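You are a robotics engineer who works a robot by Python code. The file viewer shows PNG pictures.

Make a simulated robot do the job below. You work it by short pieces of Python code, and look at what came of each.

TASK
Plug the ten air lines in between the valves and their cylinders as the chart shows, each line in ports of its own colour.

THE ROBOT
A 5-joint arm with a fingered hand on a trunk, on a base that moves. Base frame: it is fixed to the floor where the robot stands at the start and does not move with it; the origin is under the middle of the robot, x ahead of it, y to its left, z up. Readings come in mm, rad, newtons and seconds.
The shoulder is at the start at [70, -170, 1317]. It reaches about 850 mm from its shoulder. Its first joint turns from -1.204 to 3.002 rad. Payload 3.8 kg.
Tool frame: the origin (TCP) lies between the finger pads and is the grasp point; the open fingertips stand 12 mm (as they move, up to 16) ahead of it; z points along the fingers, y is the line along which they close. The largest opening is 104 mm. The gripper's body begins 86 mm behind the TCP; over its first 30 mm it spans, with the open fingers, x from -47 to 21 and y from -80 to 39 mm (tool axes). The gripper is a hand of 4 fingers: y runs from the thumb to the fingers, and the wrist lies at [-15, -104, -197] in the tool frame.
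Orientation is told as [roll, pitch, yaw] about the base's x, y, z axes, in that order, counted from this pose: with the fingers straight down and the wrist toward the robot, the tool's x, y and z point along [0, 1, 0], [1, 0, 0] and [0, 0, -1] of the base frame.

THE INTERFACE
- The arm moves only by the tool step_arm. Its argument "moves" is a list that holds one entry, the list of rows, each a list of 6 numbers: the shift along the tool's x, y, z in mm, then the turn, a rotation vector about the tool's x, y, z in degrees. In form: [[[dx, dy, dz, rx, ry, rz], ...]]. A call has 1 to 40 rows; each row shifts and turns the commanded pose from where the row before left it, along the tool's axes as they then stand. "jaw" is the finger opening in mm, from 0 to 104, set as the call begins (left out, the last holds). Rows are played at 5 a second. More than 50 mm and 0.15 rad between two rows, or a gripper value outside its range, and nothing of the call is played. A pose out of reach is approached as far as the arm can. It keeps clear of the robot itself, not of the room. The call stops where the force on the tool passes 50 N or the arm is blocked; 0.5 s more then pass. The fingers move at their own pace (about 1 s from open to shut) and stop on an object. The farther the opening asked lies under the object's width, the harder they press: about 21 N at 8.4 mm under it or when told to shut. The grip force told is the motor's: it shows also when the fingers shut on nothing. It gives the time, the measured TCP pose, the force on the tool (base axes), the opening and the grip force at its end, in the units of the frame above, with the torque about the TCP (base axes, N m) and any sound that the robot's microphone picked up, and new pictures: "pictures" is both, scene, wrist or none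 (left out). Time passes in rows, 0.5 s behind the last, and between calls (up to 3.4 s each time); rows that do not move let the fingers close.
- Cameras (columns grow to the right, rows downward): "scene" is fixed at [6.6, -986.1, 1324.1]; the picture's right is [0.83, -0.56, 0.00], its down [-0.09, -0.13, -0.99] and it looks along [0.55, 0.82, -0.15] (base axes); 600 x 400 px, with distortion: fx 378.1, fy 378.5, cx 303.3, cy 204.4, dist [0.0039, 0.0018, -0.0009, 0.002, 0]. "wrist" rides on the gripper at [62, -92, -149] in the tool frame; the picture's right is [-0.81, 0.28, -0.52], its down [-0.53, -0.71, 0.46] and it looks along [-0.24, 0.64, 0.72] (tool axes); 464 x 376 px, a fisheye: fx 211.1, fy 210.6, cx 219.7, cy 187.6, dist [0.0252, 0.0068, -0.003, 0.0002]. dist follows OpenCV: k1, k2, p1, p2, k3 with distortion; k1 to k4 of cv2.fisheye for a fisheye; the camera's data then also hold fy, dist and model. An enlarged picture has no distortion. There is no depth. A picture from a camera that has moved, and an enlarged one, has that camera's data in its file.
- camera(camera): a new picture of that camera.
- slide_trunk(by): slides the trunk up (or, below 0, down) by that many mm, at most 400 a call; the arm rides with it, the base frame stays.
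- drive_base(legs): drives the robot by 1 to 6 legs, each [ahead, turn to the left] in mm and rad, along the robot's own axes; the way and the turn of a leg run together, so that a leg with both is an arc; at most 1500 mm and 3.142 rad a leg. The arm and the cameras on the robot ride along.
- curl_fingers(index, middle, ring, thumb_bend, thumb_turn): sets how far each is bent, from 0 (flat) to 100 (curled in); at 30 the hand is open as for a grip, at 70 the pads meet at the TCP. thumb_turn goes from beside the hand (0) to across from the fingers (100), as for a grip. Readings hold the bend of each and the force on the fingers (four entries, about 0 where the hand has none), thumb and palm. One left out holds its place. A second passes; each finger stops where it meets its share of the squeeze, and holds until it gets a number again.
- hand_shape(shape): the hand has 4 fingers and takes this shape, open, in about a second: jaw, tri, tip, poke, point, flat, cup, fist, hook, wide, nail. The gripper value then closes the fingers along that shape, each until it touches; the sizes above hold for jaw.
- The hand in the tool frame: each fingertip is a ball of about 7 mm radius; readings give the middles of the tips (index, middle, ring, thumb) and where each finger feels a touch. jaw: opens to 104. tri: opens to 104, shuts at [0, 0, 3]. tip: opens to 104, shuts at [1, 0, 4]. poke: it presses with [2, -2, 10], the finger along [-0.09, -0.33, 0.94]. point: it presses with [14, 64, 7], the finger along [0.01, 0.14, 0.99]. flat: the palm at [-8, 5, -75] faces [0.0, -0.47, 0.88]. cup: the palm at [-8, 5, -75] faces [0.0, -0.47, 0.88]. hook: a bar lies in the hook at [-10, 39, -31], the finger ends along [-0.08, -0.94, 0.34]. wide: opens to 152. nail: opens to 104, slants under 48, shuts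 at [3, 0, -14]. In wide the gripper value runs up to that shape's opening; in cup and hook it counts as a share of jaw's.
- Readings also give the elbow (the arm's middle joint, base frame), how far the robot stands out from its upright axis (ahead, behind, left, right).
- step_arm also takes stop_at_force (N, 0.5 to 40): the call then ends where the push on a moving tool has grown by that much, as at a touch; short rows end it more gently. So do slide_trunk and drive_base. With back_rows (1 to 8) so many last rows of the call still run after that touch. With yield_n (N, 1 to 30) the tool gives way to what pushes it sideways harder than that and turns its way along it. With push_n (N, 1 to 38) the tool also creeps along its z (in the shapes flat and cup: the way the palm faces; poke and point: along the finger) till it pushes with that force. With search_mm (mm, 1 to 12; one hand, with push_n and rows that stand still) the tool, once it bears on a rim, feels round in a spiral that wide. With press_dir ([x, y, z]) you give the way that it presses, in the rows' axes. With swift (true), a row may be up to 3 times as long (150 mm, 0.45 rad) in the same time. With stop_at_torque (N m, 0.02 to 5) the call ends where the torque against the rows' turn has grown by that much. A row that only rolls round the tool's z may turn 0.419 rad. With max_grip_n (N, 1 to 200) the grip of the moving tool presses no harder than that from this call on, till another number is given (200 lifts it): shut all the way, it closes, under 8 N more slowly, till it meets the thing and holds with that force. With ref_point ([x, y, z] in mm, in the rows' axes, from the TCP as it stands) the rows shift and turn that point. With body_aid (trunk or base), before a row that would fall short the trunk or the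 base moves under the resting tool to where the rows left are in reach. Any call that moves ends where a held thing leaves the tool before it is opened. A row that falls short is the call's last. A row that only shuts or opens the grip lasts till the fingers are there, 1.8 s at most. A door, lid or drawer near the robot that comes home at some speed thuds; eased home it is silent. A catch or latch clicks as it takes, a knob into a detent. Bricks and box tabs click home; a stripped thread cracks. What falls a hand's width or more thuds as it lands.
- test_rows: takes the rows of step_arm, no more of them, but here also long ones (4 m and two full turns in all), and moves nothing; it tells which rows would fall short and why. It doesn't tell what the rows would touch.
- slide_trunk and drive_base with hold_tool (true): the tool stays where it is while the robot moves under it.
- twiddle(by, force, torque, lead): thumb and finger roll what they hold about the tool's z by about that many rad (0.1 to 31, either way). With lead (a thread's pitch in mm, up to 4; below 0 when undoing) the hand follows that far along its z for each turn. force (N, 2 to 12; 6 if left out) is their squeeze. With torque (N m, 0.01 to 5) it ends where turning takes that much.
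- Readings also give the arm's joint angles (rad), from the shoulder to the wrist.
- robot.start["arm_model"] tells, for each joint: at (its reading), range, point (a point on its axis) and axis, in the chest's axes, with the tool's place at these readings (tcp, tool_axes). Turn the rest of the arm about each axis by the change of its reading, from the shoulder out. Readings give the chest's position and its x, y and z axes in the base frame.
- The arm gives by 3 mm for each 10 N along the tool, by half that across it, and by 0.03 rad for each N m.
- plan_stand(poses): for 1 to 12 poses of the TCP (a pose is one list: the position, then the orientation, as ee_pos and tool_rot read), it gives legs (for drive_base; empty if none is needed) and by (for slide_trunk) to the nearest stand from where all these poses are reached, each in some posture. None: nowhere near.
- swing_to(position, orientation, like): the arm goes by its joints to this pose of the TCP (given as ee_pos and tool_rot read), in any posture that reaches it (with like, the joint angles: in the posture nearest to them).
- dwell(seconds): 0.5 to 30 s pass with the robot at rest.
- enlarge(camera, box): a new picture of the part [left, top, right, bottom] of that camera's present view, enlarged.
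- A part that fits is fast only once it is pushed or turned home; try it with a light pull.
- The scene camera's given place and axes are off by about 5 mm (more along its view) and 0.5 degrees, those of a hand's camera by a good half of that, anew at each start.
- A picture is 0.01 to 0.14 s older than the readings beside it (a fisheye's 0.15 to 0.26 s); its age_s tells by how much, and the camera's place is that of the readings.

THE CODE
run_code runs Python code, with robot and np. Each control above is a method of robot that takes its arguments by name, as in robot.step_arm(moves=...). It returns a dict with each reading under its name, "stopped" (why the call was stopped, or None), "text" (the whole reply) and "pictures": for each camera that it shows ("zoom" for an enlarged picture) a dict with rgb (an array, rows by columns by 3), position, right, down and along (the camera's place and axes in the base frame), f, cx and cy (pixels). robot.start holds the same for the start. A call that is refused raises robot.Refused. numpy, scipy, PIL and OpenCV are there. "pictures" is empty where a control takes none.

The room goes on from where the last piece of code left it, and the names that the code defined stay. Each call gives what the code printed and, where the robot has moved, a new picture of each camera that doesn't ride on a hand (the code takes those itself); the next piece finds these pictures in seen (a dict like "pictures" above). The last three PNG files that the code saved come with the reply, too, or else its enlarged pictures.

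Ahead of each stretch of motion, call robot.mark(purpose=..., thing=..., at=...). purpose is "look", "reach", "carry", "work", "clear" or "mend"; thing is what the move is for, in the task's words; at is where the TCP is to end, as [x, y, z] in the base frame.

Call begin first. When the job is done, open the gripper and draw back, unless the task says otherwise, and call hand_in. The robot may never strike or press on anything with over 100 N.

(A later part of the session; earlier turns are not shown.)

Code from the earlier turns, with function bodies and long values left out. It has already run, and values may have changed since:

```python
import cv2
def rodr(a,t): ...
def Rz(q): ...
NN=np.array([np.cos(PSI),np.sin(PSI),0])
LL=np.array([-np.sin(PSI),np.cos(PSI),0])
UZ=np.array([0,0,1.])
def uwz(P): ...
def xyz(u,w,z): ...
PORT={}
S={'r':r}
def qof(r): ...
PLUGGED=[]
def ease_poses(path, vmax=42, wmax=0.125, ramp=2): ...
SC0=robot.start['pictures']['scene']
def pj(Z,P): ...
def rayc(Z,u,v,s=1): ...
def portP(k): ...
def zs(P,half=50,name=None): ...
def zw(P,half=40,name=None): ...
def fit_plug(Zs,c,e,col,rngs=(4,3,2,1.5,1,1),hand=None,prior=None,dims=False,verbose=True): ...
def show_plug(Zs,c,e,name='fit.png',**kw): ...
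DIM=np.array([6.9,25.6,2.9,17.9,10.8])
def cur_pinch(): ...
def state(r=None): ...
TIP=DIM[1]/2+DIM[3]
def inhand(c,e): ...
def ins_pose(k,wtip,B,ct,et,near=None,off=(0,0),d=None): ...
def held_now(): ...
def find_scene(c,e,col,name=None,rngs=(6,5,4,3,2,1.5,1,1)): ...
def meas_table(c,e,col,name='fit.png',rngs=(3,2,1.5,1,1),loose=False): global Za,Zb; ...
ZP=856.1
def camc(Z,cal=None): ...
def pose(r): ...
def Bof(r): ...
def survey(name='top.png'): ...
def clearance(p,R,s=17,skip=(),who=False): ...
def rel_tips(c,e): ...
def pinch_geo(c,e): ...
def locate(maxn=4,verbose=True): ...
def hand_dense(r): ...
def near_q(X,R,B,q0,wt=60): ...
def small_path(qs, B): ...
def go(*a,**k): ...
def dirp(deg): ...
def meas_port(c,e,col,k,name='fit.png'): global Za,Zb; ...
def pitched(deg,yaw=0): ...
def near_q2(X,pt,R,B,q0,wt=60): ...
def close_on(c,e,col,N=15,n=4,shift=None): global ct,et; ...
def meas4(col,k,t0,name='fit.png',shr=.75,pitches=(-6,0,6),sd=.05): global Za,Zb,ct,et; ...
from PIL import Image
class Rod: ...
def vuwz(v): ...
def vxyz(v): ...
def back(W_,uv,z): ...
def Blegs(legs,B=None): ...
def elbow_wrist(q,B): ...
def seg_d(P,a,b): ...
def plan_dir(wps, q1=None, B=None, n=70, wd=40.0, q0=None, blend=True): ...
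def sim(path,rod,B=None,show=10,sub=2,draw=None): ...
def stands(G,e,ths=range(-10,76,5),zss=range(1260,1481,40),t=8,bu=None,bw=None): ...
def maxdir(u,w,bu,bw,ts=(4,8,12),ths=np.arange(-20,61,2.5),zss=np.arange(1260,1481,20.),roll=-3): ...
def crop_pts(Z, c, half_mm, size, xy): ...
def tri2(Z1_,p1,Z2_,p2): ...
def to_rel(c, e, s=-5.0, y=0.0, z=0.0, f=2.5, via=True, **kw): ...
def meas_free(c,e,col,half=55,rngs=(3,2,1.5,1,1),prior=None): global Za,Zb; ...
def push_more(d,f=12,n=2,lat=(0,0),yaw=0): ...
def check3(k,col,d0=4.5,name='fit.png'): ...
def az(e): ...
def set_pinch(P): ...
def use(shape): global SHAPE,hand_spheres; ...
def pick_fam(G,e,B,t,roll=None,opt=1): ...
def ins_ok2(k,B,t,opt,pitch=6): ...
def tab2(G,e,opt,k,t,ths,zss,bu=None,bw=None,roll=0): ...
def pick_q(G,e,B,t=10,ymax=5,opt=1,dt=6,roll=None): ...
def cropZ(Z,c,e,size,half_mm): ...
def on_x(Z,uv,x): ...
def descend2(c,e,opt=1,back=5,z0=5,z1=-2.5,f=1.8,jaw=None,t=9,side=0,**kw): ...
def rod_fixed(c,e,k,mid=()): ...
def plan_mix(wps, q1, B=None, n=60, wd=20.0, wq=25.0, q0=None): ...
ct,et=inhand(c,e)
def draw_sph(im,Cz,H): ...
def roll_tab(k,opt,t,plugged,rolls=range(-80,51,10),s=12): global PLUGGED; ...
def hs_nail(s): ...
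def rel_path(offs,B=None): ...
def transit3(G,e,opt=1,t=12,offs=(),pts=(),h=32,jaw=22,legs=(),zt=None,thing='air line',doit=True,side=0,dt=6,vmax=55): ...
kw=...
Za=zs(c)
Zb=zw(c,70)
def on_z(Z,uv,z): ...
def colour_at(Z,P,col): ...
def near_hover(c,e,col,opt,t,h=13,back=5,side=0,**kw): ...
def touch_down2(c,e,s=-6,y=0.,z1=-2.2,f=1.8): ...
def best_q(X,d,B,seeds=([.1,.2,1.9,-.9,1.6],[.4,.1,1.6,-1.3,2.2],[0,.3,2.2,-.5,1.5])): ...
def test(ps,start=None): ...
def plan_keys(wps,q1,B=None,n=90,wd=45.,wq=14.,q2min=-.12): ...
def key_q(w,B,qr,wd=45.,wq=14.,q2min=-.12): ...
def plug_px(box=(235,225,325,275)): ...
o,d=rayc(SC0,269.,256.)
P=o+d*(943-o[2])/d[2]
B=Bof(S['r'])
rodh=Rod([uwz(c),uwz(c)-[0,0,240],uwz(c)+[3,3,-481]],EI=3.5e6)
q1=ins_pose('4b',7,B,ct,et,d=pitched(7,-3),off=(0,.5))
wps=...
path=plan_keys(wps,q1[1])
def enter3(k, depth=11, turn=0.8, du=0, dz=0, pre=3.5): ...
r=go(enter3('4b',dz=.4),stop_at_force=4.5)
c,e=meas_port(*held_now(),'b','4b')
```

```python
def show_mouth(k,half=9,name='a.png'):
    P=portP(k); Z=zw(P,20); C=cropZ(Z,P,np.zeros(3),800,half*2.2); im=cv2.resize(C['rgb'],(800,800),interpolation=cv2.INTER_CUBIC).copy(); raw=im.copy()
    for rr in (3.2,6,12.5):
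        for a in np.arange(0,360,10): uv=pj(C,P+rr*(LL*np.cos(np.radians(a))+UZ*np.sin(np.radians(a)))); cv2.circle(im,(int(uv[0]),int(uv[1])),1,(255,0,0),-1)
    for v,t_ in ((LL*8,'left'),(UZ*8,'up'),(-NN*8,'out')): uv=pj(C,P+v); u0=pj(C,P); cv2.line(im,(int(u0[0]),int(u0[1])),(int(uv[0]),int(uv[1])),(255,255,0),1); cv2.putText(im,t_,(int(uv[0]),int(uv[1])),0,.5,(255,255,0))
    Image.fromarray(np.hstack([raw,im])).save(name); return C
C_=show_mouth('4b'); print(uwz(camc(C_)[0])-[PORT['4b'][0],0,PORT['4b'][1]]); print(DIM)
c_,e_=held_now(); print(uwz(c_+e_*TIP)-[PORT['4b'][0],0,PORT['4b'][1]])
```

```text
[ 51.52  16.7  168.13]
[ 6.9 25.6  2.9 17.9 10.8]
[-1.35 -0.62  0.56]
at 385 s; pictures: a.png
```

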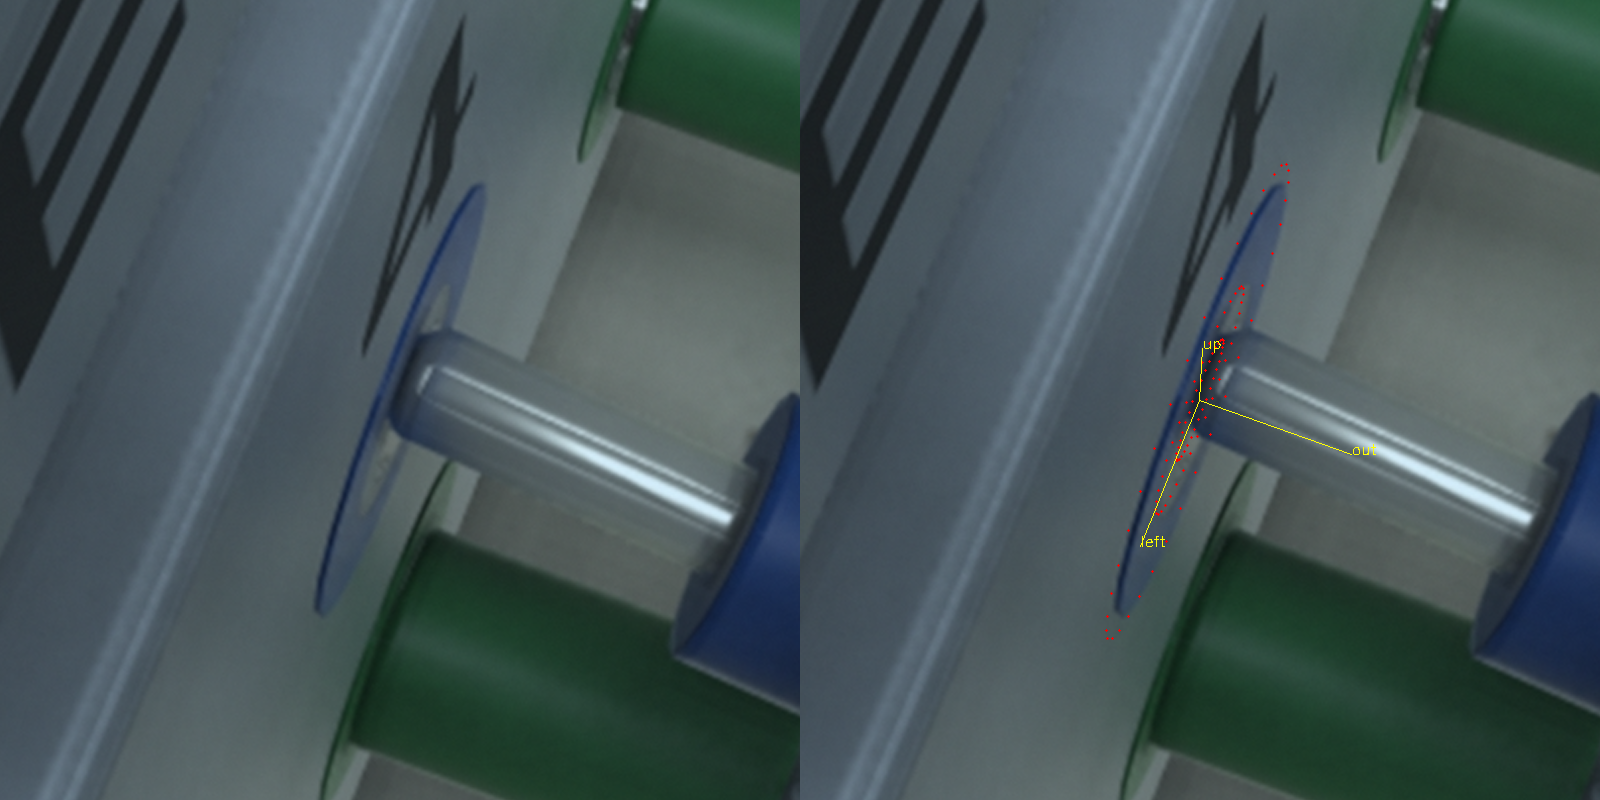

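```python
def nudge(seq,f=4.,**kw):
    B=Bof(S['r']); X=cur_pinch(); R=pose(S['r'])[1]; q=qof(S['r']); qs=[]
    for o in seq: q=near_q(X+vxyz(o),R,B,q); qs.append(q)
    r=go(small_path(qs,B),stop_at_force=f,**kw); state(); locate(); return r
r=nudge([(.4,.5,-1),(.9,.3,-2.2),(1.1,-.8,-2.8),(1.1,-3,-2.8),(1.1,-5.5,-2.8)],f=3.5)
c_,e_=held_now(); print(uwz(c_+e_*TIP)-[PORT['4b'][0],0,PORT['4b'][1]]); C_=show_mouth('4b')
```

```text
t 387.0 stop: stopped in row 5: the force on the tool changed by as much as was asked; the commanded pose now lies on the row's line, as far along as the tool got uwz [-39.92  29.47 934.74] F(u,w,z) [ 0.2   0.88 -0.6 ] w 8.2 gf 17.9 q [ 0.59  0.49  1.11 -1.57  1.88] zs 1350.5 {}
   err(u,w,z) [ 0.64  1.89 -0.51] deg [-0.06 -0.14 -0.32] 5 rows
   tips [4.1, 9.6, -13.5] [3.7, -13.2, -16.0] ff [15.2, 0.0, 0.1, 0.1, 15.0, 0.0] bend [75.0, 100.0, 100.0, 50.0, 100.0] touch [[3.3, 6.3, -13.5], None, None, [3.0, -7.8, -15.4]] T [0.03, -0.04, -0.04]
   locate ['Sg'] corr(u,w,z) [-0.2  -0.07  1.82] res 0.01 read- [1.5 0.6 1.3] fk- [0.8 0.5 0.1]
[ 0.11 -4.23 -0.88]
at 387 s; pictures: scene, a.png
```

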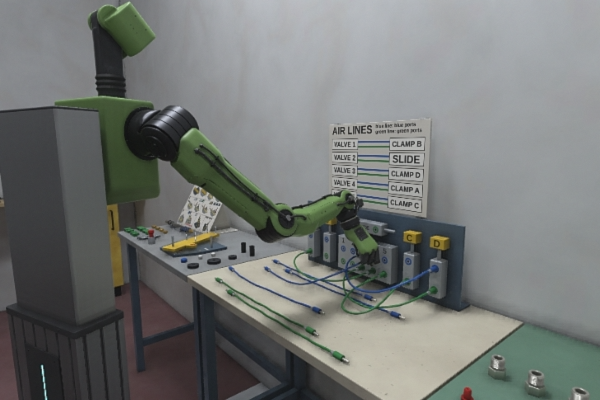

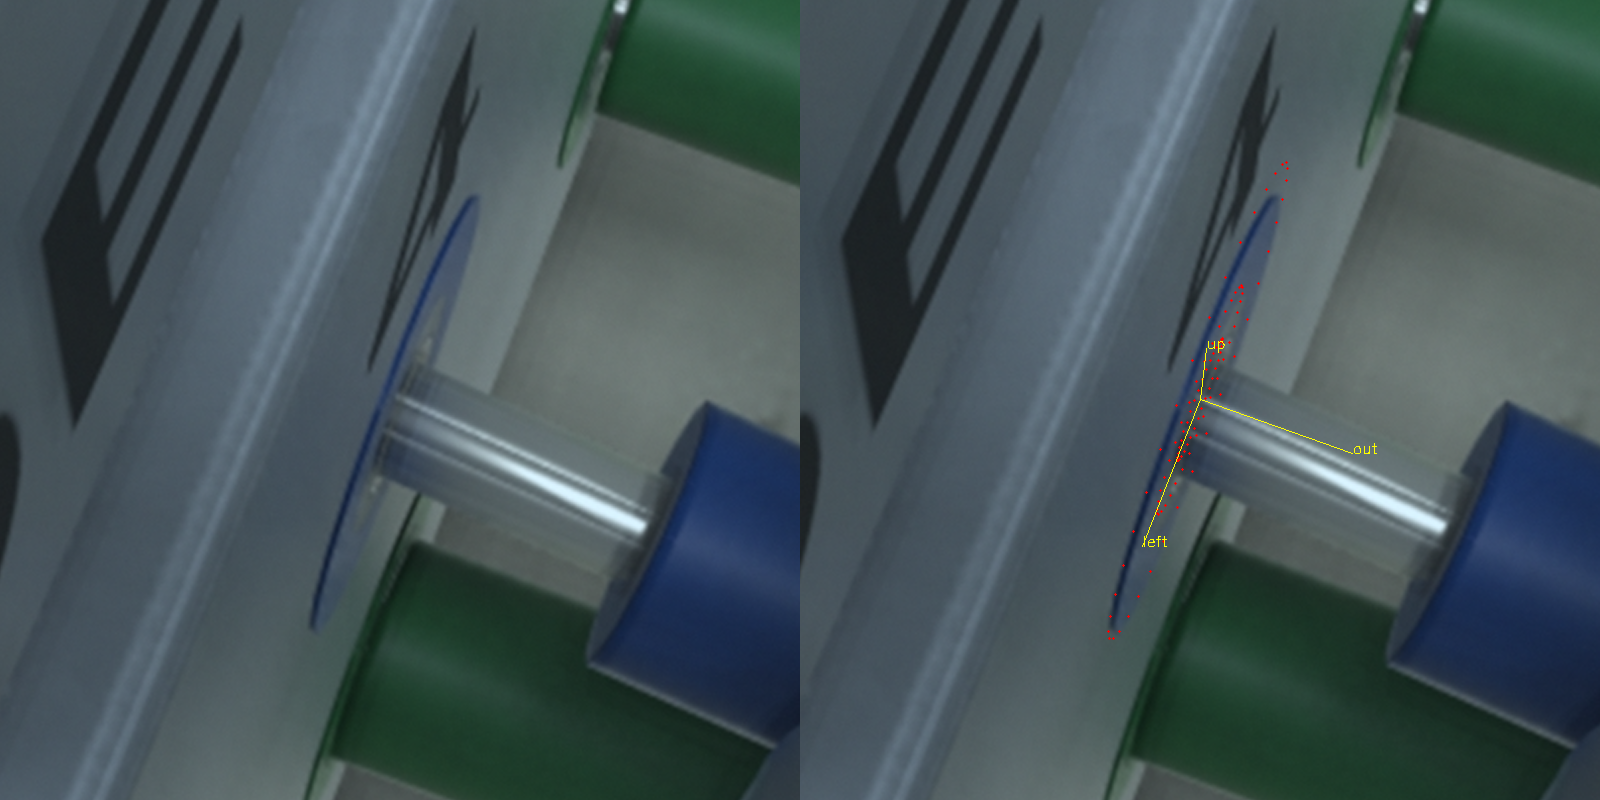

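```python
def press3(k,depth_now,lat=(0,0),extra=10.,f=24,yaw=0,pitch=0):
    B=Bof(S['r']); X=cur_pinch(); R=pose(S['r'])[1]; q=qof(S['r']); qs=[]; dist=18.3-depth_now+extra; n=int(np.ceil(dist/3.6))
    for i in range(n):
        g=min(1,2.5*(i+1)/n); q=near_q(X+NN*dist*(i+1)/n+(lat[0]*LL+lat[1]*UZ)*g,rodr(UZ,np.radians(yaw)*g)@rodr(-LL,np.radians(pitch)*g)@R,B,q); qs.append(q)
    ps=small_path(qs,B); print('   end q',q,'clr',np.round(clearance(*ps[-3],10)),clearance(*ps[-3],10,who=True),'hand tilt',round(np.degrees(np.arcsin(ps[-3][1][:,2]@NN)),1))
    r=go(ps,stop_at_force=f,max_grip_n=200); state(); print(r.get('heard')); return r
print(np.degrees(np.arcsin(pose(S['r'])[1][:,2]@NN)), (rodr(-LL,.1)@NN)[2])
r=press3('4b',4.2,lat=(-1.2,1.6),extra=9,yaw=2.5,pitch=-1.5)
```

```text
18.387215040356015 0.09983341664682815
   end q [ 0.7   0.48  0.93 -1.49  1.79] clr [ 6. 88.  5.] (1, 1, 7) hand tilt 16.3
t 389.0 stop: None uwz [-41.44  13.22 935.86] F(u,w,z) [-1.03 15.3   2.8 ] w 9.1 gf 20.4 q [ 0.69  0.48  0.96 -1.5   1.8 ] zs 1350.8 {'heard': 'snap'}
   err(u,w,z) [-0.41  6.39 -2.34] deg [-0.19  0.07 -0.01] 7 rows
   tips [3.1, 9.7, -14.8] [1.5, -11.9, -16.3] ff [19.6, 0.0, 0.0, 0.0, 19.6, 0.0] bend [75.0, 100.0, 100.0, 50.0, 100.0] touch [[3.6, 6.8, -14.8], None, None, [1.1, -6.8, -16.0]] T [0.03, -0.17, -0.12]
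snap
at 389 s; pictures: scene
```

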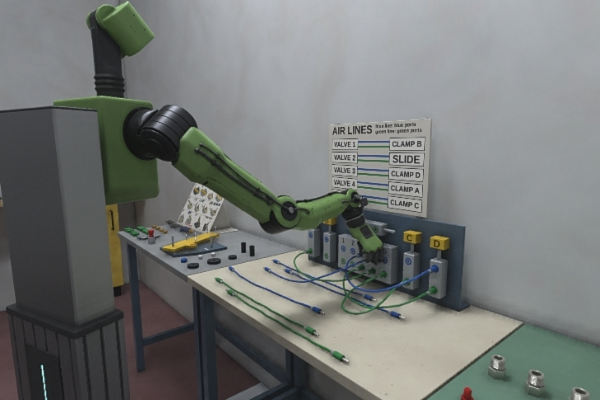

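```python
def pull_test(d0=5.5):
    Fv=np.array(S['r']['contact_force']); F=-Fv@NN; d=max(F,0)*.5+d0; B=Bof(S['r']); R=pose(S['r'])[1]; Pa=cur_pinch(); q=qof(S['r']); qs=[]; lat=(Fv-NN*(Fv@NN))*.3
    for f in (.4,.8,1): q=near_q(Pa+(lat-NN*d)*f,R,B,q); qs.append(q)
    r=go(small_path(qs,B)); state(); locate(); return r
r=pull_test(); Zs=survey()
```

```text
t 389.8 stop: None uwz [-40.06  15.81 938.26] F(u,w,z) [-1.24 -8.52  1.3 ] w 8.3 gf 20.8 q [ 0.65  0.49  1.03 -1.54  1.81] zs 1350.9 {}
   err(u,w,z) [  1.95 -10.56   1.65] deg [ 0.26 -0.13  0.37] 3 rows
   tips [3.7, 9.9, -14.5] [3.6, -13.3, -15.7] ff [18.3, 0.0, 0.0, 0.0, 17.8, 0.1] bend [75.0, 100.0, 100.0, 50.0, 100.0] touch [[3.3, 5.8, -14.0], None, None, [3.0, -8.3, -15.4]] T [-0.04, 0.12, 0.04]
   locate [] corr(u,w,z) [ 0.13 -1.26  1.4 ] res None read- [-0.2 -0.4 -0.1] fk- [1.5 0.7 1.5]
at 390 s; pictures: scene, top.png
```

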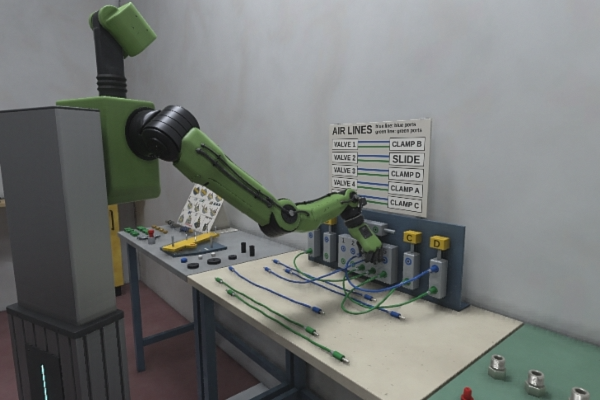

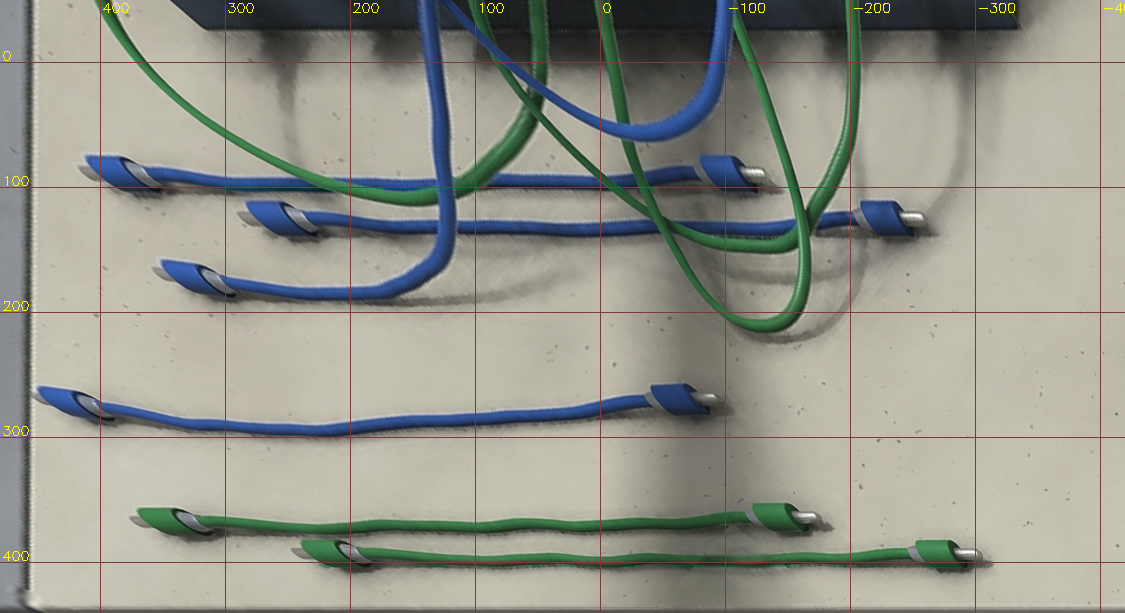

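```python
PLUGGED.append('4b'); c1r,e1r,_=find_scene(xyz(318,173,ZP),dirp(-10),'b',name='fit.png'); print(az(e1r)); G=c1r-5*e1r
tab2(G,e1r,1,'Ab',12,(28.2,33,38,43),(1310,1350,1390))
kw=dict(opt=1,t=12,offs=[(-4,5,19),(-8,22,50)],pts=[(60,130,1020),(240,170,950)],h=24,jaw=21,thing='blue air line, plug for clamp A')
transit3(G,e1r,doit=False,**kw)
```

```text
fit c [659.1  229.22 856.04] uwz [316.5  175.74 856.04] e(u,w,z) [0.991, -0.132, -0.001] n [65] med 0.1 sd [0.45 0.91 0.31 0.43 0.32]
-7.6
Ab t 12                     1310                     1350                     1390
Traceback (most recent call last):
  File "code294", line 3, in <module>
    tab2(G,e1r,1,'Ab',12,(28.2,33,38,43),(1310,1350,1390))
    ~~~~^^^^^^^^^^^^^^^^^^^^^^^^^^^^^^^^^^^^^^^^^^^^^^^^^^
  File "code254", line 30, in tab2
    print(f'th {th:3d}',' '.join(f'{x:>24s}' for x in row))
               ^^^^^^^
ValueError: Unknown format code 'd' for object of type 'float'
at 390 s; pictures: fit.png
```

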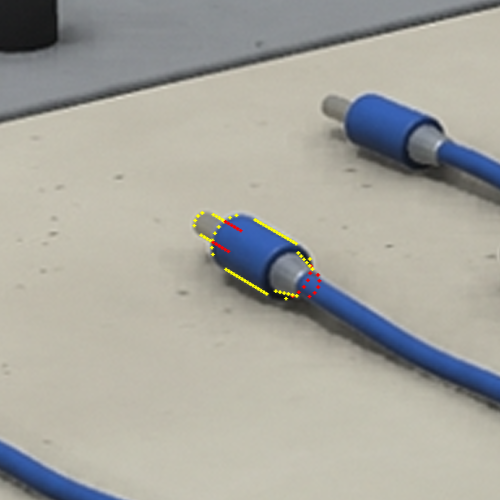

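```python
tab2(G,e1r,1,'Ab',12,(28,33,38,43,48),(1310,1350,1390))
kw=dict(opt=1,t=12,offs=[(-4,5,19),(-8,22,50)],pts=[(60,130,1020),(240,170,950)],h=24,jaw=21,thing='blue air line, plug for clamp A')
transit3(G,e1r,doit=False,**kw)
```

```text
Ab t 12                     1310                     1350                     1390
th  28      y 22|r39 e0.8 c16/5      y 22|r39 e0.7 c16/5                   y 21|.
th  33      y 19|r36 e0.9 c16/5      y 19|r36 e0.8 c16/5      y 19|r36 e0.6 c16/5
th  38      y 17|r32 e1.0 c16/5      y 17|r32 e0.9 c16/5      y 18|r33 e0.7 c16/5
th  43      y 14|r28 e1.0 c16/5      y 15|r28 e0.9 c16/5      y 16|r29 e0.8 c16/5
th  48      y 10|r24 e1.1 c16/5      y 12|r24 e1.0 c16/5      y 14|r24 e0.9 c16/5
   pick t 18.0 yaw 13.9 [ 0.22 -0.09  1.46 -0.97  0.37] base [182. 746.] 28.2
    [[-44, 16, 953], [-48, 21, 971], [-50, 28, 988], [-52, 38, 1003]]
min clr wall 7 table 89 plugs -3
    [[-52, 38, 1003], [2, 92, 1017], [59, 129, 1020], [124, 150, 1007], [194, 163, 976], [255, 172, 940], [306, 176, 887], [312, 176, 880]]
min clr wall 30 table 25 plugs 37
sweep clr [122.  25.  93.] from [313. 176. 866.] to [313. 176. 866.]
   Q [ 0.18 -0.09  1.27 -1.96  0.36] [ 0.6   0.54  1.94 -1.05  1.81] elbow z 1021
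at 390 s; pictures: none, as the robot has not moved
```

```python
c2l,e2l,_=find_scene(xyz(380,86,ZP),dirp(-5),'b'); print(az(e2l))
tab2(G,e1r,1,'Ab',17,(38,43,48,53,58),(1310,1350,1390))
tab2(c2l-5*e2l,e2l,1,'Cb',15,(38,43,48,53,58),(1310,1350,1390))
```

```text
fit c [735.05 297.2  856.02] uwz [375.78  92.82 856.02] e(u,w,z) [0.999, -0.051, -0.015] n [71] med 0.09 sd [0.53 0.96 0.33 0.35 0.23]
-2.9
Ab t 17                     1310                     1350                     1390
th  38     y 11|r34 e1.1 c22/11     y 11|r34 e1.0 c22/11     y 12|r35 e0.9 c22/11
th  43     y  8|r30 e1.1 c22/11     y  9|r30 e1.1 c22/11     y 10|r30 e0.9 c22/11
th  48     y  6|r25 e1.2 c22/11     y  8|r25 e1.1 c22/11     y  9|r26 e1.0 c22/11
th  53     y  3|r20 e1.2 c22/11     y  6|r20 e1.1 c22/11     y  8|r21 e1.0 c22/11
th  58                   y -1|.     y  4|r15 e1.1 c22/11     y  7|r16 e1.0 c22/11
Cb t 15                     1310                     1350                     1390
th  38     y 10|r-7 e1.1 c21/11     y 10|r-5 e1.0 c22/11     y 11|r-2 e0.8 c22/11
th  43      y  7|r-15 e1.1 c4/8    y  8|r-12 e1.0 c11/11     y  9|r-8 e0.8 c19/11
th  48  y  4|r-23 e1.1 c-13/-12    y  5|r-19 e1.0 c-5/-2      y  6|r-15 e0.9 c4/8
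th  53  y -0|r-31 e1.1 c-13/-24  y  2|r-26 e1.0 c-13/-22   y  4|r-21 e0.8 c-10/-8
th  58  y -5|r-39 e1.0 c-13/-23  y -2|r-33 e0.9 c-13/-24  y  1|r-27 e0.8 c-13/-24
at 390 s; pictures: 1288_zoom.png
```

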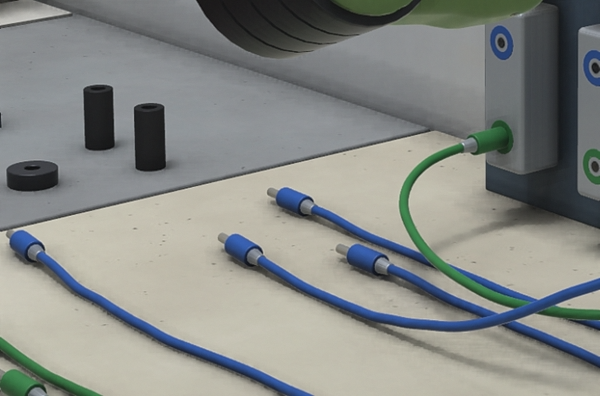

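```python
dth=np.radians(43)-Bof(S['r'])[2]
kw=dict(opt=1,t=15,dt=2,offs=[(-4,5,19),(-8,22,50)],pts=[(30,130,1015)],h=95,jaw=21,legs=[(0,dth)],thing='blue air line, plug for clamp A')
transit3(G,e1r,**kw); c,e=meas_table(c1r,e1r,'b'); print(rel_tips(c,e).round(1).tolist())
c,e=near_hover(c,e,'b',1,15,h=13,back=6,dt=2)
```

```text
pick t 17.0 yaw 9.4 [ 0.07  0.19  1.63 -1.02  0.76] base [182. 746.] 43.0
    [[-44, 16, 953], [-48, 21, 971], [-50, 28, 988], [-52, 38, 1003]]
min clr wall 7 table 89 plugs -3
    [[-52, 38, 1003], [-25, 79, 1012], [5, 112, 1015], [38, 134, 1014], [73, 149, 1004], [113, 159, 984], [156, 162, 955], [162, 162, 951]]
min clr wall 30 table 97 plugs 37
sweep clr [108.  97.  98.] from [163. 161. 937.] to [313. 176. 937.]
   Q [ 0.12  0.22  1.27 -1.94  0.77] [ 0.6   0.54  2.01 -1.35  1.81] elbow z 1024
t 392.8 stop: None uwz [-48.57  44.77 987.36] F(u,w,z) [ 0.06 -0.41  0.2 ] w 20.4 gf 0.0 q [ 0.59  0.54  1.28 -1.76  1.81] zs 1350.2 {}
   err(u,w,z) [ 0.06  8.19 -2.12] deg [-0.1   0.23 -0.35] 5 rows
t 395.3 stop: None uwz [163.24 163.03 933.41] F(u,w,z) [-0.39  0.14 -0.4 ] w 20.4 gf 0.0 q [ 0.13  0.21  1.89 -1.34  0.76] zs 1350.3 {}
   err(u,w,z) [ 0.09 -2.82 -2.5 ] deg [-0.02  0.12  0.11] 10 rows
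t 396.8 stop: None uwz [316.34 178.25 932.92] F(u,w,z) [-0.42 -0.16 -0.7 ] w 20.4 gf 0.1 q [ 0.12  0.21  1.89 -1.34  0.77] zs 1350.2 {}
   B [105.231, 32.75, 0.755, 1347.873]
   locate ['Ab'] corr(u,w,z) [-0.82 -0.26  0.77] res 0.01 read- [0.9 0.2 1.2] fk- [ 0.5 -0.1  1.6]
  fit c [658.85 228.86 855.81] uwz [316.17 176.03 855.81] e(u,w,z) [0.993, -0.115, 0.004] n [65, 52] med 0.1 sd [0.1  0.09 0.11 0.23 0.25]
[[-0.2, -16.5, 90.9], [-5.6, 19.4, 92.2]]
   t 17.0 yaw 8.2
t 400.4 stop: None uwz [313.86 176.95 853.68] F(u,w,z) [ 0.24  0.38 -0.1 ] w 20.4 gf 0.1 q [ 0.08  0.2   1.67 -1.07  0.77] zs 1350.3 {}
   err(u,w,z) [ 1.06 -0.18 -1.42] deg [-0.25  0.2   0.12] 6 rows
   locate ['Ab', 'Bg', 'Bb'] corr(u,w,z) [-2.79 -0.31  3.85] res 0.08 read- [-0.1  2.3 -1.6] fk- [-0.   2.1 -1.2]
  fit c [659.07 228.87 855.7 ] uwz [316.15 175.81 855.7 ] e(u,w,z) [0.996, -0.089, 0.03] n [45, 68] med 0.09 sd [0.15 0.13 0.16 0.4  0.51]
   tips [[-5.2, -18.5, 14.9], [-9.9, 17.5, 16.9]]
at 400 s; pictures: scene, fit.png
```

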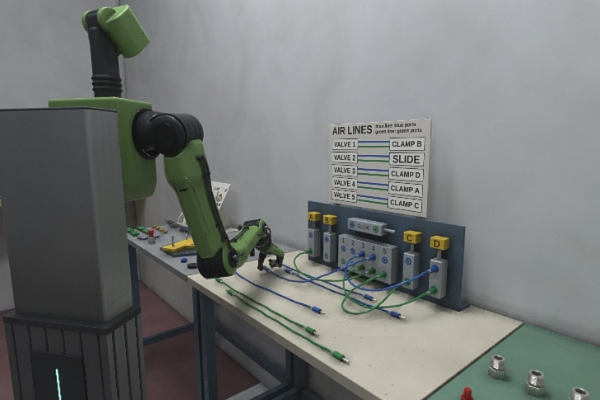

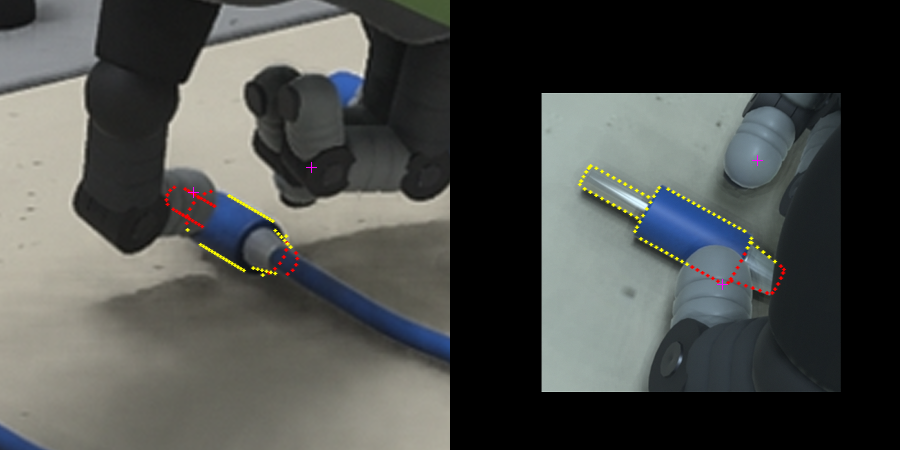

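```python
T=touch_down2(c,e,s=-5.5,y=0,z1=-3)
if T[:,2].mean()<3.2 and abs(T[:,1].mean())<3.5: c,e=close_on(c,e,'b',N=16)
```

```text
t 402.8 stop: stopped in row 10: the force on the tool changed by as much as was asked; the commanded pose now lies on the row's line, as far along as the tool got uwz [316.17 177.68 842.3 ] F(u,w,z) [-0.25 -0.48  1.1 ] w 20.8 gf 0.1 q [ 0.08  0.19  1.62 -1.03  0.76] zs 1350.2 {}
   err(u,w,z) [2.91 0.84 2.85] deg [ 0.2  -0.14 -0.13] 12 rows
   tips [1.5, 18.5, -12.9] [1.9, -18.8, -14.6] ff [0.1, 0.1, 0.0, 0.0, 0.3, 0.0] bend [72.0, 93.0, 95.0, 50.0, 100.0] touch None T [0.0, -0.02, -0.01]
   locate ['Ab', 'Bg', 'Bb', '1b'] corr(u,w,z) [-2.36  0.32 -0.23] res 0.04 read- [1.8 2.5 1.6] fk- [1.2 0.7 1.2]
   tips [[-2.7, -16.6, -1.0], [-7.2, 20.4, 1.1]]
t 404.1 stop: None uwz [317.15 177.64 840.74] F(u,w,z) [-0.82 -0.11  0.2 ] w 8.7 gf 15.9 q [ 0.08  0.18  1.63 -1.03  0.76] zs 1350.2 {}
   err(u,w,z) [ 3.36 -0.5  -1.24] deg [-0.    0.05  0.07] 4 rows
   tips [3.1, 10.4, -14.3] [1.7, -13.4, -15.8] ff [12.9, 0.0, 0.0, 0.0, 12.9, 0.0] bend [74.0, 97.0, 99.0, 50.0, 100.0] touch [[3.6, 6.3, -14.5], None, None, [2.4, -8.2, -16.4]] T [-0.01, 0.01, -0.01]
   locate ['Ab', 'Bg', 'Bb', '1b'] corr(u,w,z) [-2.92  0.94  1.1 ] res 0.06 read- [1.2 2.4 1.2] fk- [1.3 1.6 2. ]
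  fit c [656.44 227.96 856.01] uwz [315.54 178.53 856.01] e(u,w,z) [1.0, -0.0, 0.024] n [31, 54] med 0.1 sd [0.2  0.11 0.17 0.42 0.41]
   s,y,d [-3.5  1.5  1. ] et [0.96 0.03 0.27] [[-2.3, -10.4, 0.4], [-4.8, 13.3, 1.6]]
at 404 s; pictures: scene, fit.png
```

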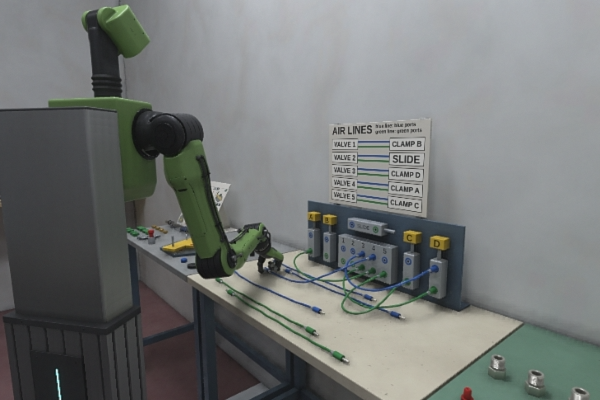

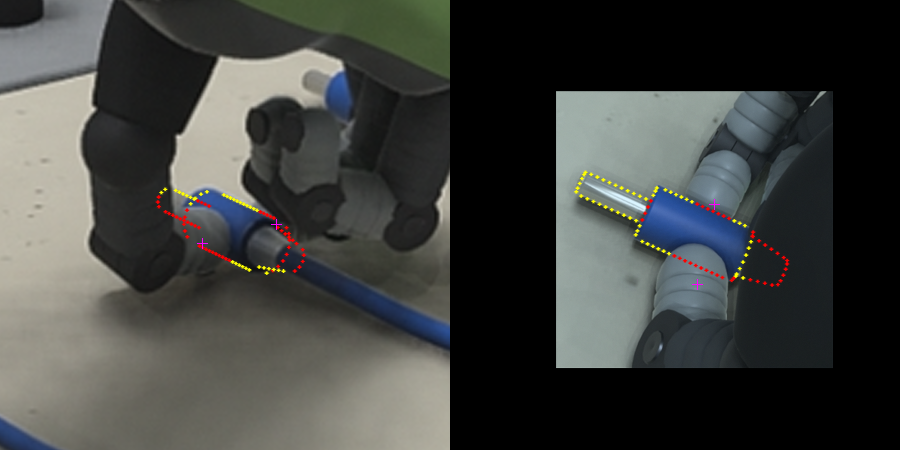

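```python
T0_=float(np.sin(np.radians(16.5))); D0_=.8
def meas5(col,k,t0=None,d0=None,name='fit.png',scene=True):
    global ct,et,Za,Zb
    t0=T0_ if t0 is None else t0; d0=D0_ if d0 is None else d0
    c,e=held_now(); Za=zs(c,30); Zb=zw(c+8*e,36); Ch,rh=hand_dense(S['r']); off=np.array([PORT[k][0],0,PORT[k][1]])
    def pr(c,e): s,y,d=pinch_geo(c,e); return np.array([(inhand(c,e)[1][2]-t0)/.004,(d-d0)/.25,(y-.3)/1.])
    c1,e1=fit_plug([Zb],c,e,col,hand=(Ch,rh*.95),rngs=(6,5,4,3,2,1.5,1,1),prior=pr,verbose=False); ct,et=inhand(c1,e1)
    print('   et',et,'e',np.round(vuwz(e1),3),'off-axis',round(float(np.degrees(np.arccos(e1@NN))),1),'s,y,d',np.round(pinch_geo(c1,e1),1),'TIP',uwz(c1+e1*TIP)-off)
    show_plug([Za,Zb],c1,e1,name=name,size=600,hand=(Ch,rh),half_mm=42,extra=[portP(k)]); return c1,e1
B=Bof(S['r']); rod=rod_fixed(c,e,'4b',[(150,185,870),(20,140,925)])
q1=ins_pose('Ab',7,B,ct,et,d=pitched(4,3),off=(0,.5)); print(np.degrees(q1[0]),q1[1])
path=plan_mix([(316,176,890,-8,10),(312,145,940,-35,17),(292,95,966,-65,13),(273,58,969,-83,6)],q1[1],wd=40); ro=sim(path,rod,show=5)
robot.mark(purpose='carry',thing='blue air line, plug for clamp A',at=[float(x) for x in portP('Ab')-NN*18])
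r=go(ease_poses(path,vmax=26,wmax=.1,ramp=2),max_grip_n=19); state(); locate()
if r['stopped'] is None: c,e=meas5('b','Ab')
```

```text
29.688829968035364 [ 0.6   0.31  1.29 -1.69  2.14]
   [316, 179, 856] az,el 0 1 M(y,z) [-3, 5] far ([-46, 13, 954], -90) q [0.08, 0.18, 1.63, -1.03, 0.76] elbow z 1017
   [316, 173, 901] az,el -11 9 M(y,z) [5, 3] far ([-46, 13, 954], -90) q [0.07, 0.21, 1.76, -1.14, 1.03] elbow z 1019
   [313, 148, 937] az,el -31 14 M(y,z) [18, -1] far ([-46, 13, 954], -90) q [0.17, 0.24, 1.78, -1.34, 1.37] elbow z 1027
   [301, 115, 960] az,el -53 12 M(y,z) [31, -4] far ([-46, 13, 954], -90) q [0.3, 0.26, 1.7, -1.55, 1.69] elbow z 1044
   [283, 78, 968] az,el -73 7 M(y,z) [42, -6] far ([-46, 13, 954], -90) q [0.45, 0.29, 1.53, -1.69, 1.98] elbow z 1068
   [268, 37, 969] az,el -86 4 M(y,z) [45, -6] far ([-46, 13, 954], -90) q [0.6, 0.31, 1.29, -1.69, 2.14] elbow z 1097
   max M [45.  6.] hose-arm 145
[[346, 179, 857], [346, 173, 887], [345, 162, 914], [340, 142, 937], [334, 120, 953], [321, 95, 965], [306, 69, 971], [289, 45, 972], [274, 20, 971]]
min clr wall 30 table 1 plugs 43 tip w min 7 z min 857
t 408.4 stop: None uwz [278.62  38.06 957.83] F(u,w,z) [0.31 0.07 0.7 ] w 8.0 gf 19.4 q [ 0.6   0.31  1.29 -1.69  2.14] zs 1350.2 {}
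   err(u,w,z) [ 3.69 -0.66  1.24] deg [ 0.17 -0.1   0.09] 19 rows
   tips [4.2, 9.9, -14.2] [1.7, -13.4, -15.8] ff [16.7, 0.0, 0.0, 0.1, 16.5, 0.1] bend [75.0, 100.0, 100.0, 50.0, 100.0] touch [[3.1, 5.5, -14.1], None, None, [2.0, -8.8, -15.9]] T [-0.03, 0.01, 0.06]
   locate ['Bb', 'Bg', '1b'] corr(u,w,z) [-2.24 -0.35 -0.64] res 0.06 read- [1.2 1.1 1.5] fk- [1.4 0.7 0.9]
   et [ 0.96 -0.01  0.28] e [ 0.1  -0.99  0.08] off-axis 7.2 s,y,d [-2.5  0.7  0.8] TIP [3.57 6.65 2.2 ]
at 409 s; pictures: scene, fit.png
```

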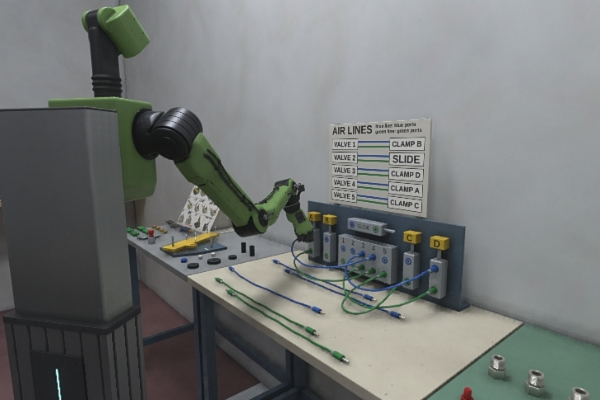

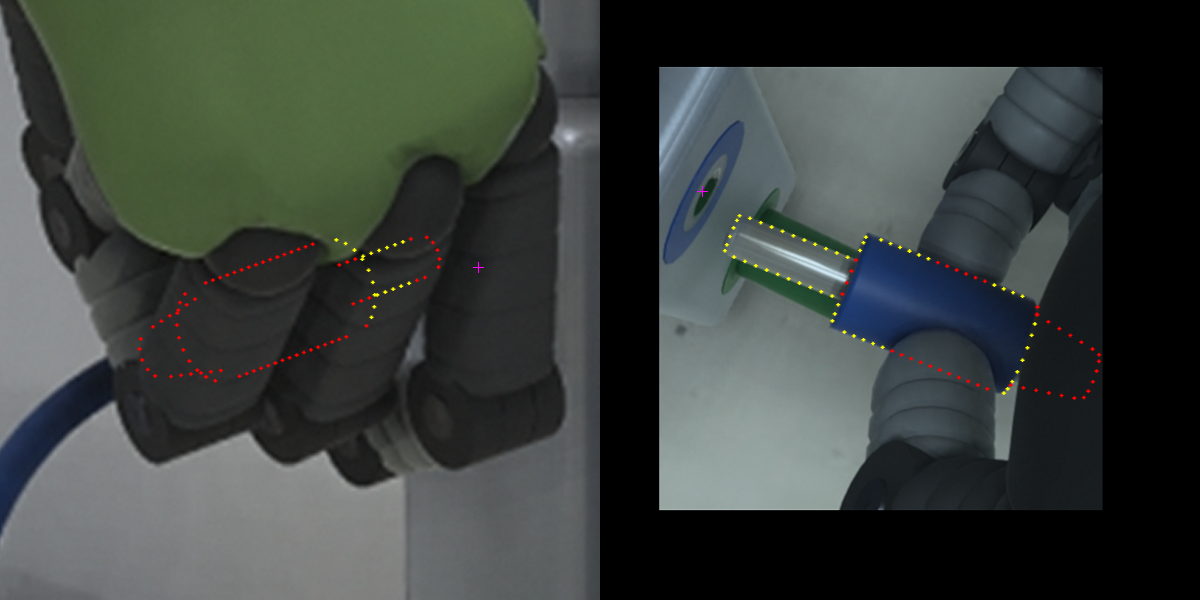

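```python
robot.mark(purpose='work',thing='blue plug into clamp A',at=[float(x) for x in portP('Ab')-NN*18])
def tip_now(k): c_,e_=held_now(); return uwz(c_+e_*TIP)-[PORT[k][0],0,PORT[k][1]], vuwz(e_)
r=go(enter3('Ab',turn=.9),stop_at_force=4.5); state(); locate(); print(tip_now('Ab')); C_=show_mouth('Ab')
```

```text
end q [ 0.71  0.31  1.1  -1.69  2.19] clr [ 14. 101.  43.] (6, 1, 1) hand tilt 16.7
t 411.0 stop: stopped in row 8: the force on the tool changed by as much as was asked; the commanded pose now lies on the row's line, as far along as the tool got uwz [277.02  25.21 955.09] F(u,w,z) [-0.05  1.41  0.2 ] w 8.0 gf 18.7 q [ 0.69  0.31  1.13 -1.7   2.19] zs 1350.3 {}
   err(u,w,z) [ 1.08  4.53 -2.42] deg [-0.14 -0.25  0.17] 8 rows
   tips [4.2, 9.9, -14.2] [1.7, -13.4, -15.8] ff [16.7, 0.0, 0.0, 0.0, 16.4, 0.1] bend [75.0, 100.0, 100.0, 50.0, 100.0] touch [[3.0, 6.3, -13.6], None, None, [2.6, -8.1, -15.5]] T [-0.03, 0.0, -0.01]
   locate [] corr(u,w,z) [-1.09 -1.43  2.09] res None read- [0.8 0.2 1.7] fk- [ 0.7 -1.1  0.4]
(array([ 0.42, -7.86,  0.12]), array([ 0.01, -1.  ,  0.01]))
at 411 s; pictures: scene, a.png
```

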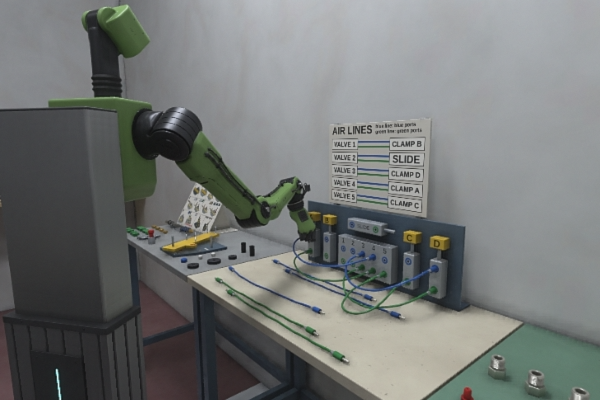

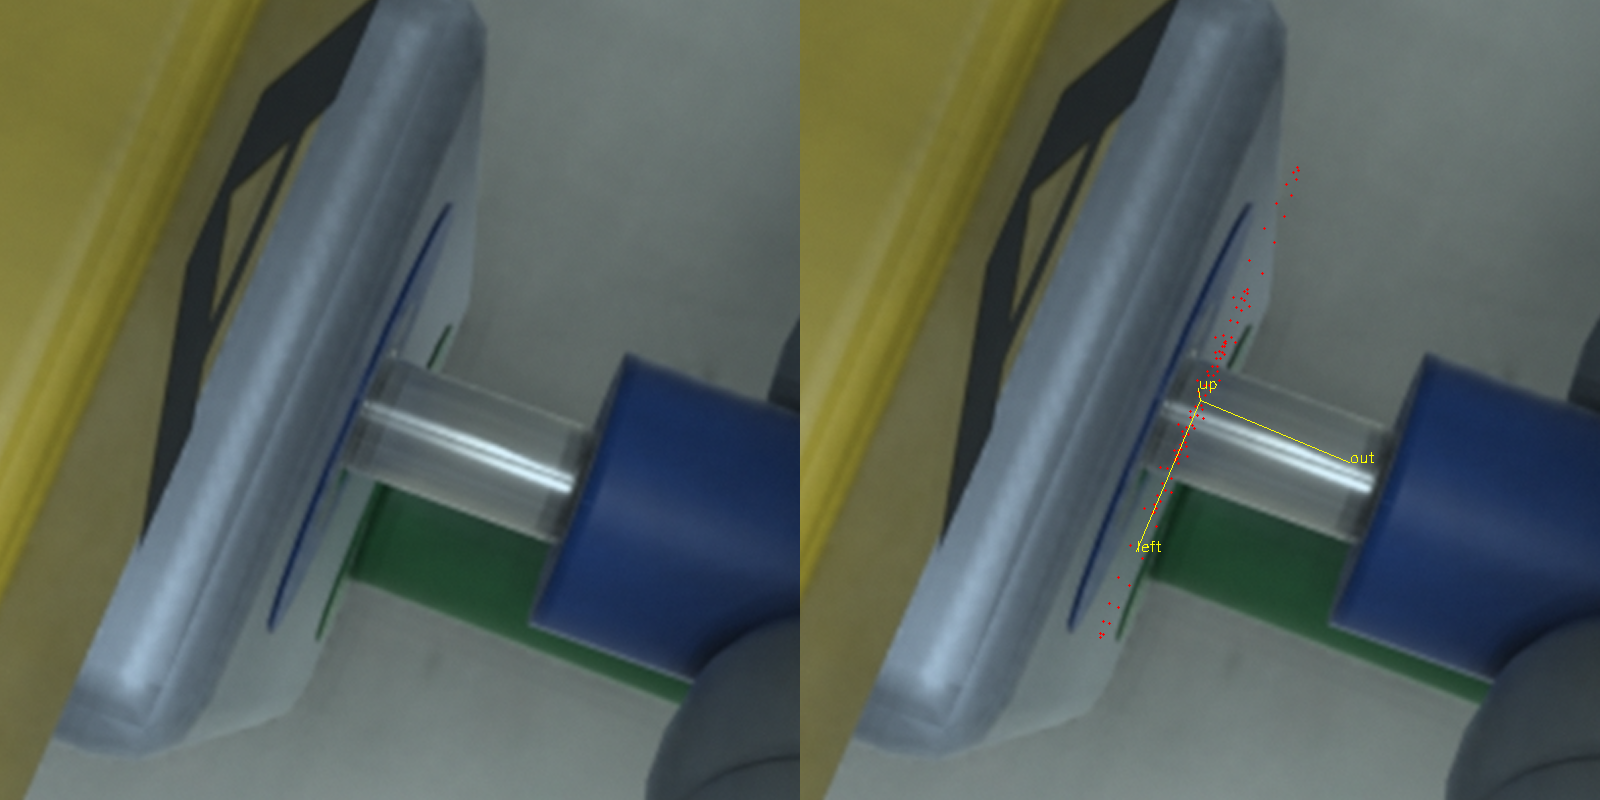

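```python
r=press3('Ab',6.4,lat=(.3,.7),extra=9.5)
if r.get('heard')=='snap': r=pull_test()
```

```text
end q [ 0.77  0.32  0.99 -1.63  2.17] clr [  3. 101.  43.] (6, 1, 1) hand tilt 16.8
t 412.7 stop: None uwz [278.32  13.01 957.34] F(u,w,z) [-0.72 18.19 -2.1 ] w 8.3 gf 21.5 q [ 0.76  0.31  1.   -1.65  2.17] zs 1350.0 {'heard': 'snap'}
   err(u,w,z) [ 2.03 10.61 -0.57] deg [-0.22  0.41 -0.2 ] 6 rows
   tips [4.2, 9.9, -14.2] [1.1, -13.3, -15.9] ff [19.5, 0.0, 0.1, 0.0, 18.7, 0.1] bend [75.0, 100.0, 100.0, 50.0, 100.0] touch [[3.5, 5.9, -13.4], None, None, [1.2, -8.2, -15.7]] T [0.02, -0.24, -0.24]
snap
t 413.8 stop: None uwz [276.62  15.11 956.76] F(u,w,z) [-0.32 -7.51 -1.  ] w 7.7 gf 21.4 q [ 0.72  0.31  1.08 -1.67  2.18] zs 1350.5 {}
   err(u,w,z) [ -1.43 -12.47   0.08] deg [ 0.2  -0.29  0.03] 3 rows
   tips [4.2, 9.9, -14.2] [3.0, -13.0, -15.5] ff [17.2, 0.0, 0.0, 0.1, 17.3, 0.0] bend [75.0, 100.0, 100.0, 50.0, 100.0] touch [[4.2, 6.3, -14.4], None, None, [2.7, -8.5, -15.3]] T [-0.01, 0.12, 0.05]
   locate [] corr(u,w,z) [-0.06 -2.23  1.5 ] res None read- [1.  0.4 0.1] fk- [ 1.2 -0.2  1.4]
at 414 s; pictures: scene
```

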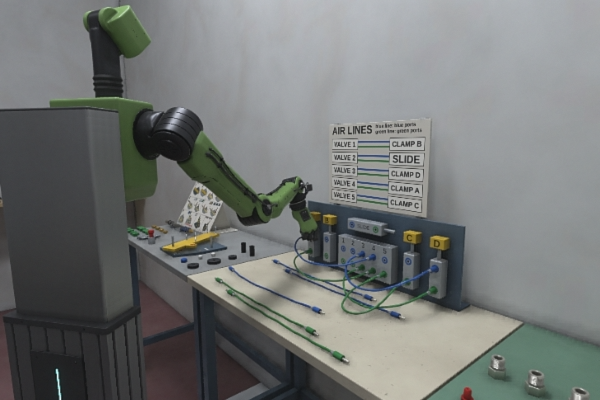

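```python
PLUGGED.append('Ab'); G=c2l-6*e2l
kw=dict(opt=1,t=15,dt=2,offs=[(-9,5,17),(-8,22,48)],pts=[(325,72,1000),(364,90,935)],h=22,jaw=21,thing='blue air line, valve 5 to clamp C',vmax=42)
transit3(G,e2l,**kw); state(); c,e=meas_table(c2l,e2l,'b'); print(rel_tips(c,e).round(1).tolist())
```

```text
pick t 17.0 yaw 5.5 [ 0.39  0.15  1.2  -0.9   0.69] base [182. 746.] 43.2
    [[270, 15, 970], [261, 19, 986], [261, 27, 1002], [262, 37, 1018]]
min clr wall 7 table 99 plugs -2
    [[262, 37, 1018], [294, 55, 1014], [321, 70, 1002], [343, 80, 982], [360, 88, 950], [367, 91, 917], [370, 93, 883], [370, 93, 878]]
min clr wall 29 table 23 plugs 18
sweep clr [56. 23. 44.] from [371.  93. 864.] to [371.  93. 864.]
   Q [ 0.39  0.16  1.28 -1.88  0.69] [ 0.69  0.33  1.47 -0.98  2.18] elbow z 1050
t 416.7 stop: None uwz [ 268.74   40.01 1004.97] F(u,w,z) [0.01 0.1  0.1 ] w 22.3 gf 0.1 q [ 0.68  0.33  1.33 -1.89  2.18] zs 1350.8 {}
   err(u,w,z) [ 0.44  5.24 -1.17] deg [-0.07  0.15  0.24] 5 rows
t 419.3 stop: None uwz [372.18  94.19 862.07] F(u,w,z) [-0.4   0.04  0.9 ] w 22.3 gf 0.1 q [ 0.39  0.16  1.26 -0.97  0.7 ] zs 1350.9 {}
   err(u,w,z) [ 1.   -1.67 -1.17] deg [ 0.25 -0.03 -0.09] 11 rows
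   locate [] corr(u,w,z) [-0.47 -1.55  1.83] res None read- [ 0.8 -0.5  1.1] fk- [0.8 0.2 0.7]
   tips [2.5, 18.5, -14.5] [2.4, -19.9, -14.5] ff [0.0, 0.0, 0.0, 0.0, 0.0, 0.0] bend [72.0, 93.0, 95.0, 50.0, 100.0] touch None T [-0.01, 0.03, 0.02]
  fit c [735.63 299.79 855.75] uwz [378.29  91.97 855.75] e(u,w,z) [1.0, -0.012, 0.004] n [54, 64] med 0.08 sd [0.11 0.1  0.12 0.29 0.3 ]
[[-7.4, -17.9, 22.8], [-9.5, 20.4, 22.7]]
at 419 s; pictures: scene, fit.png
```

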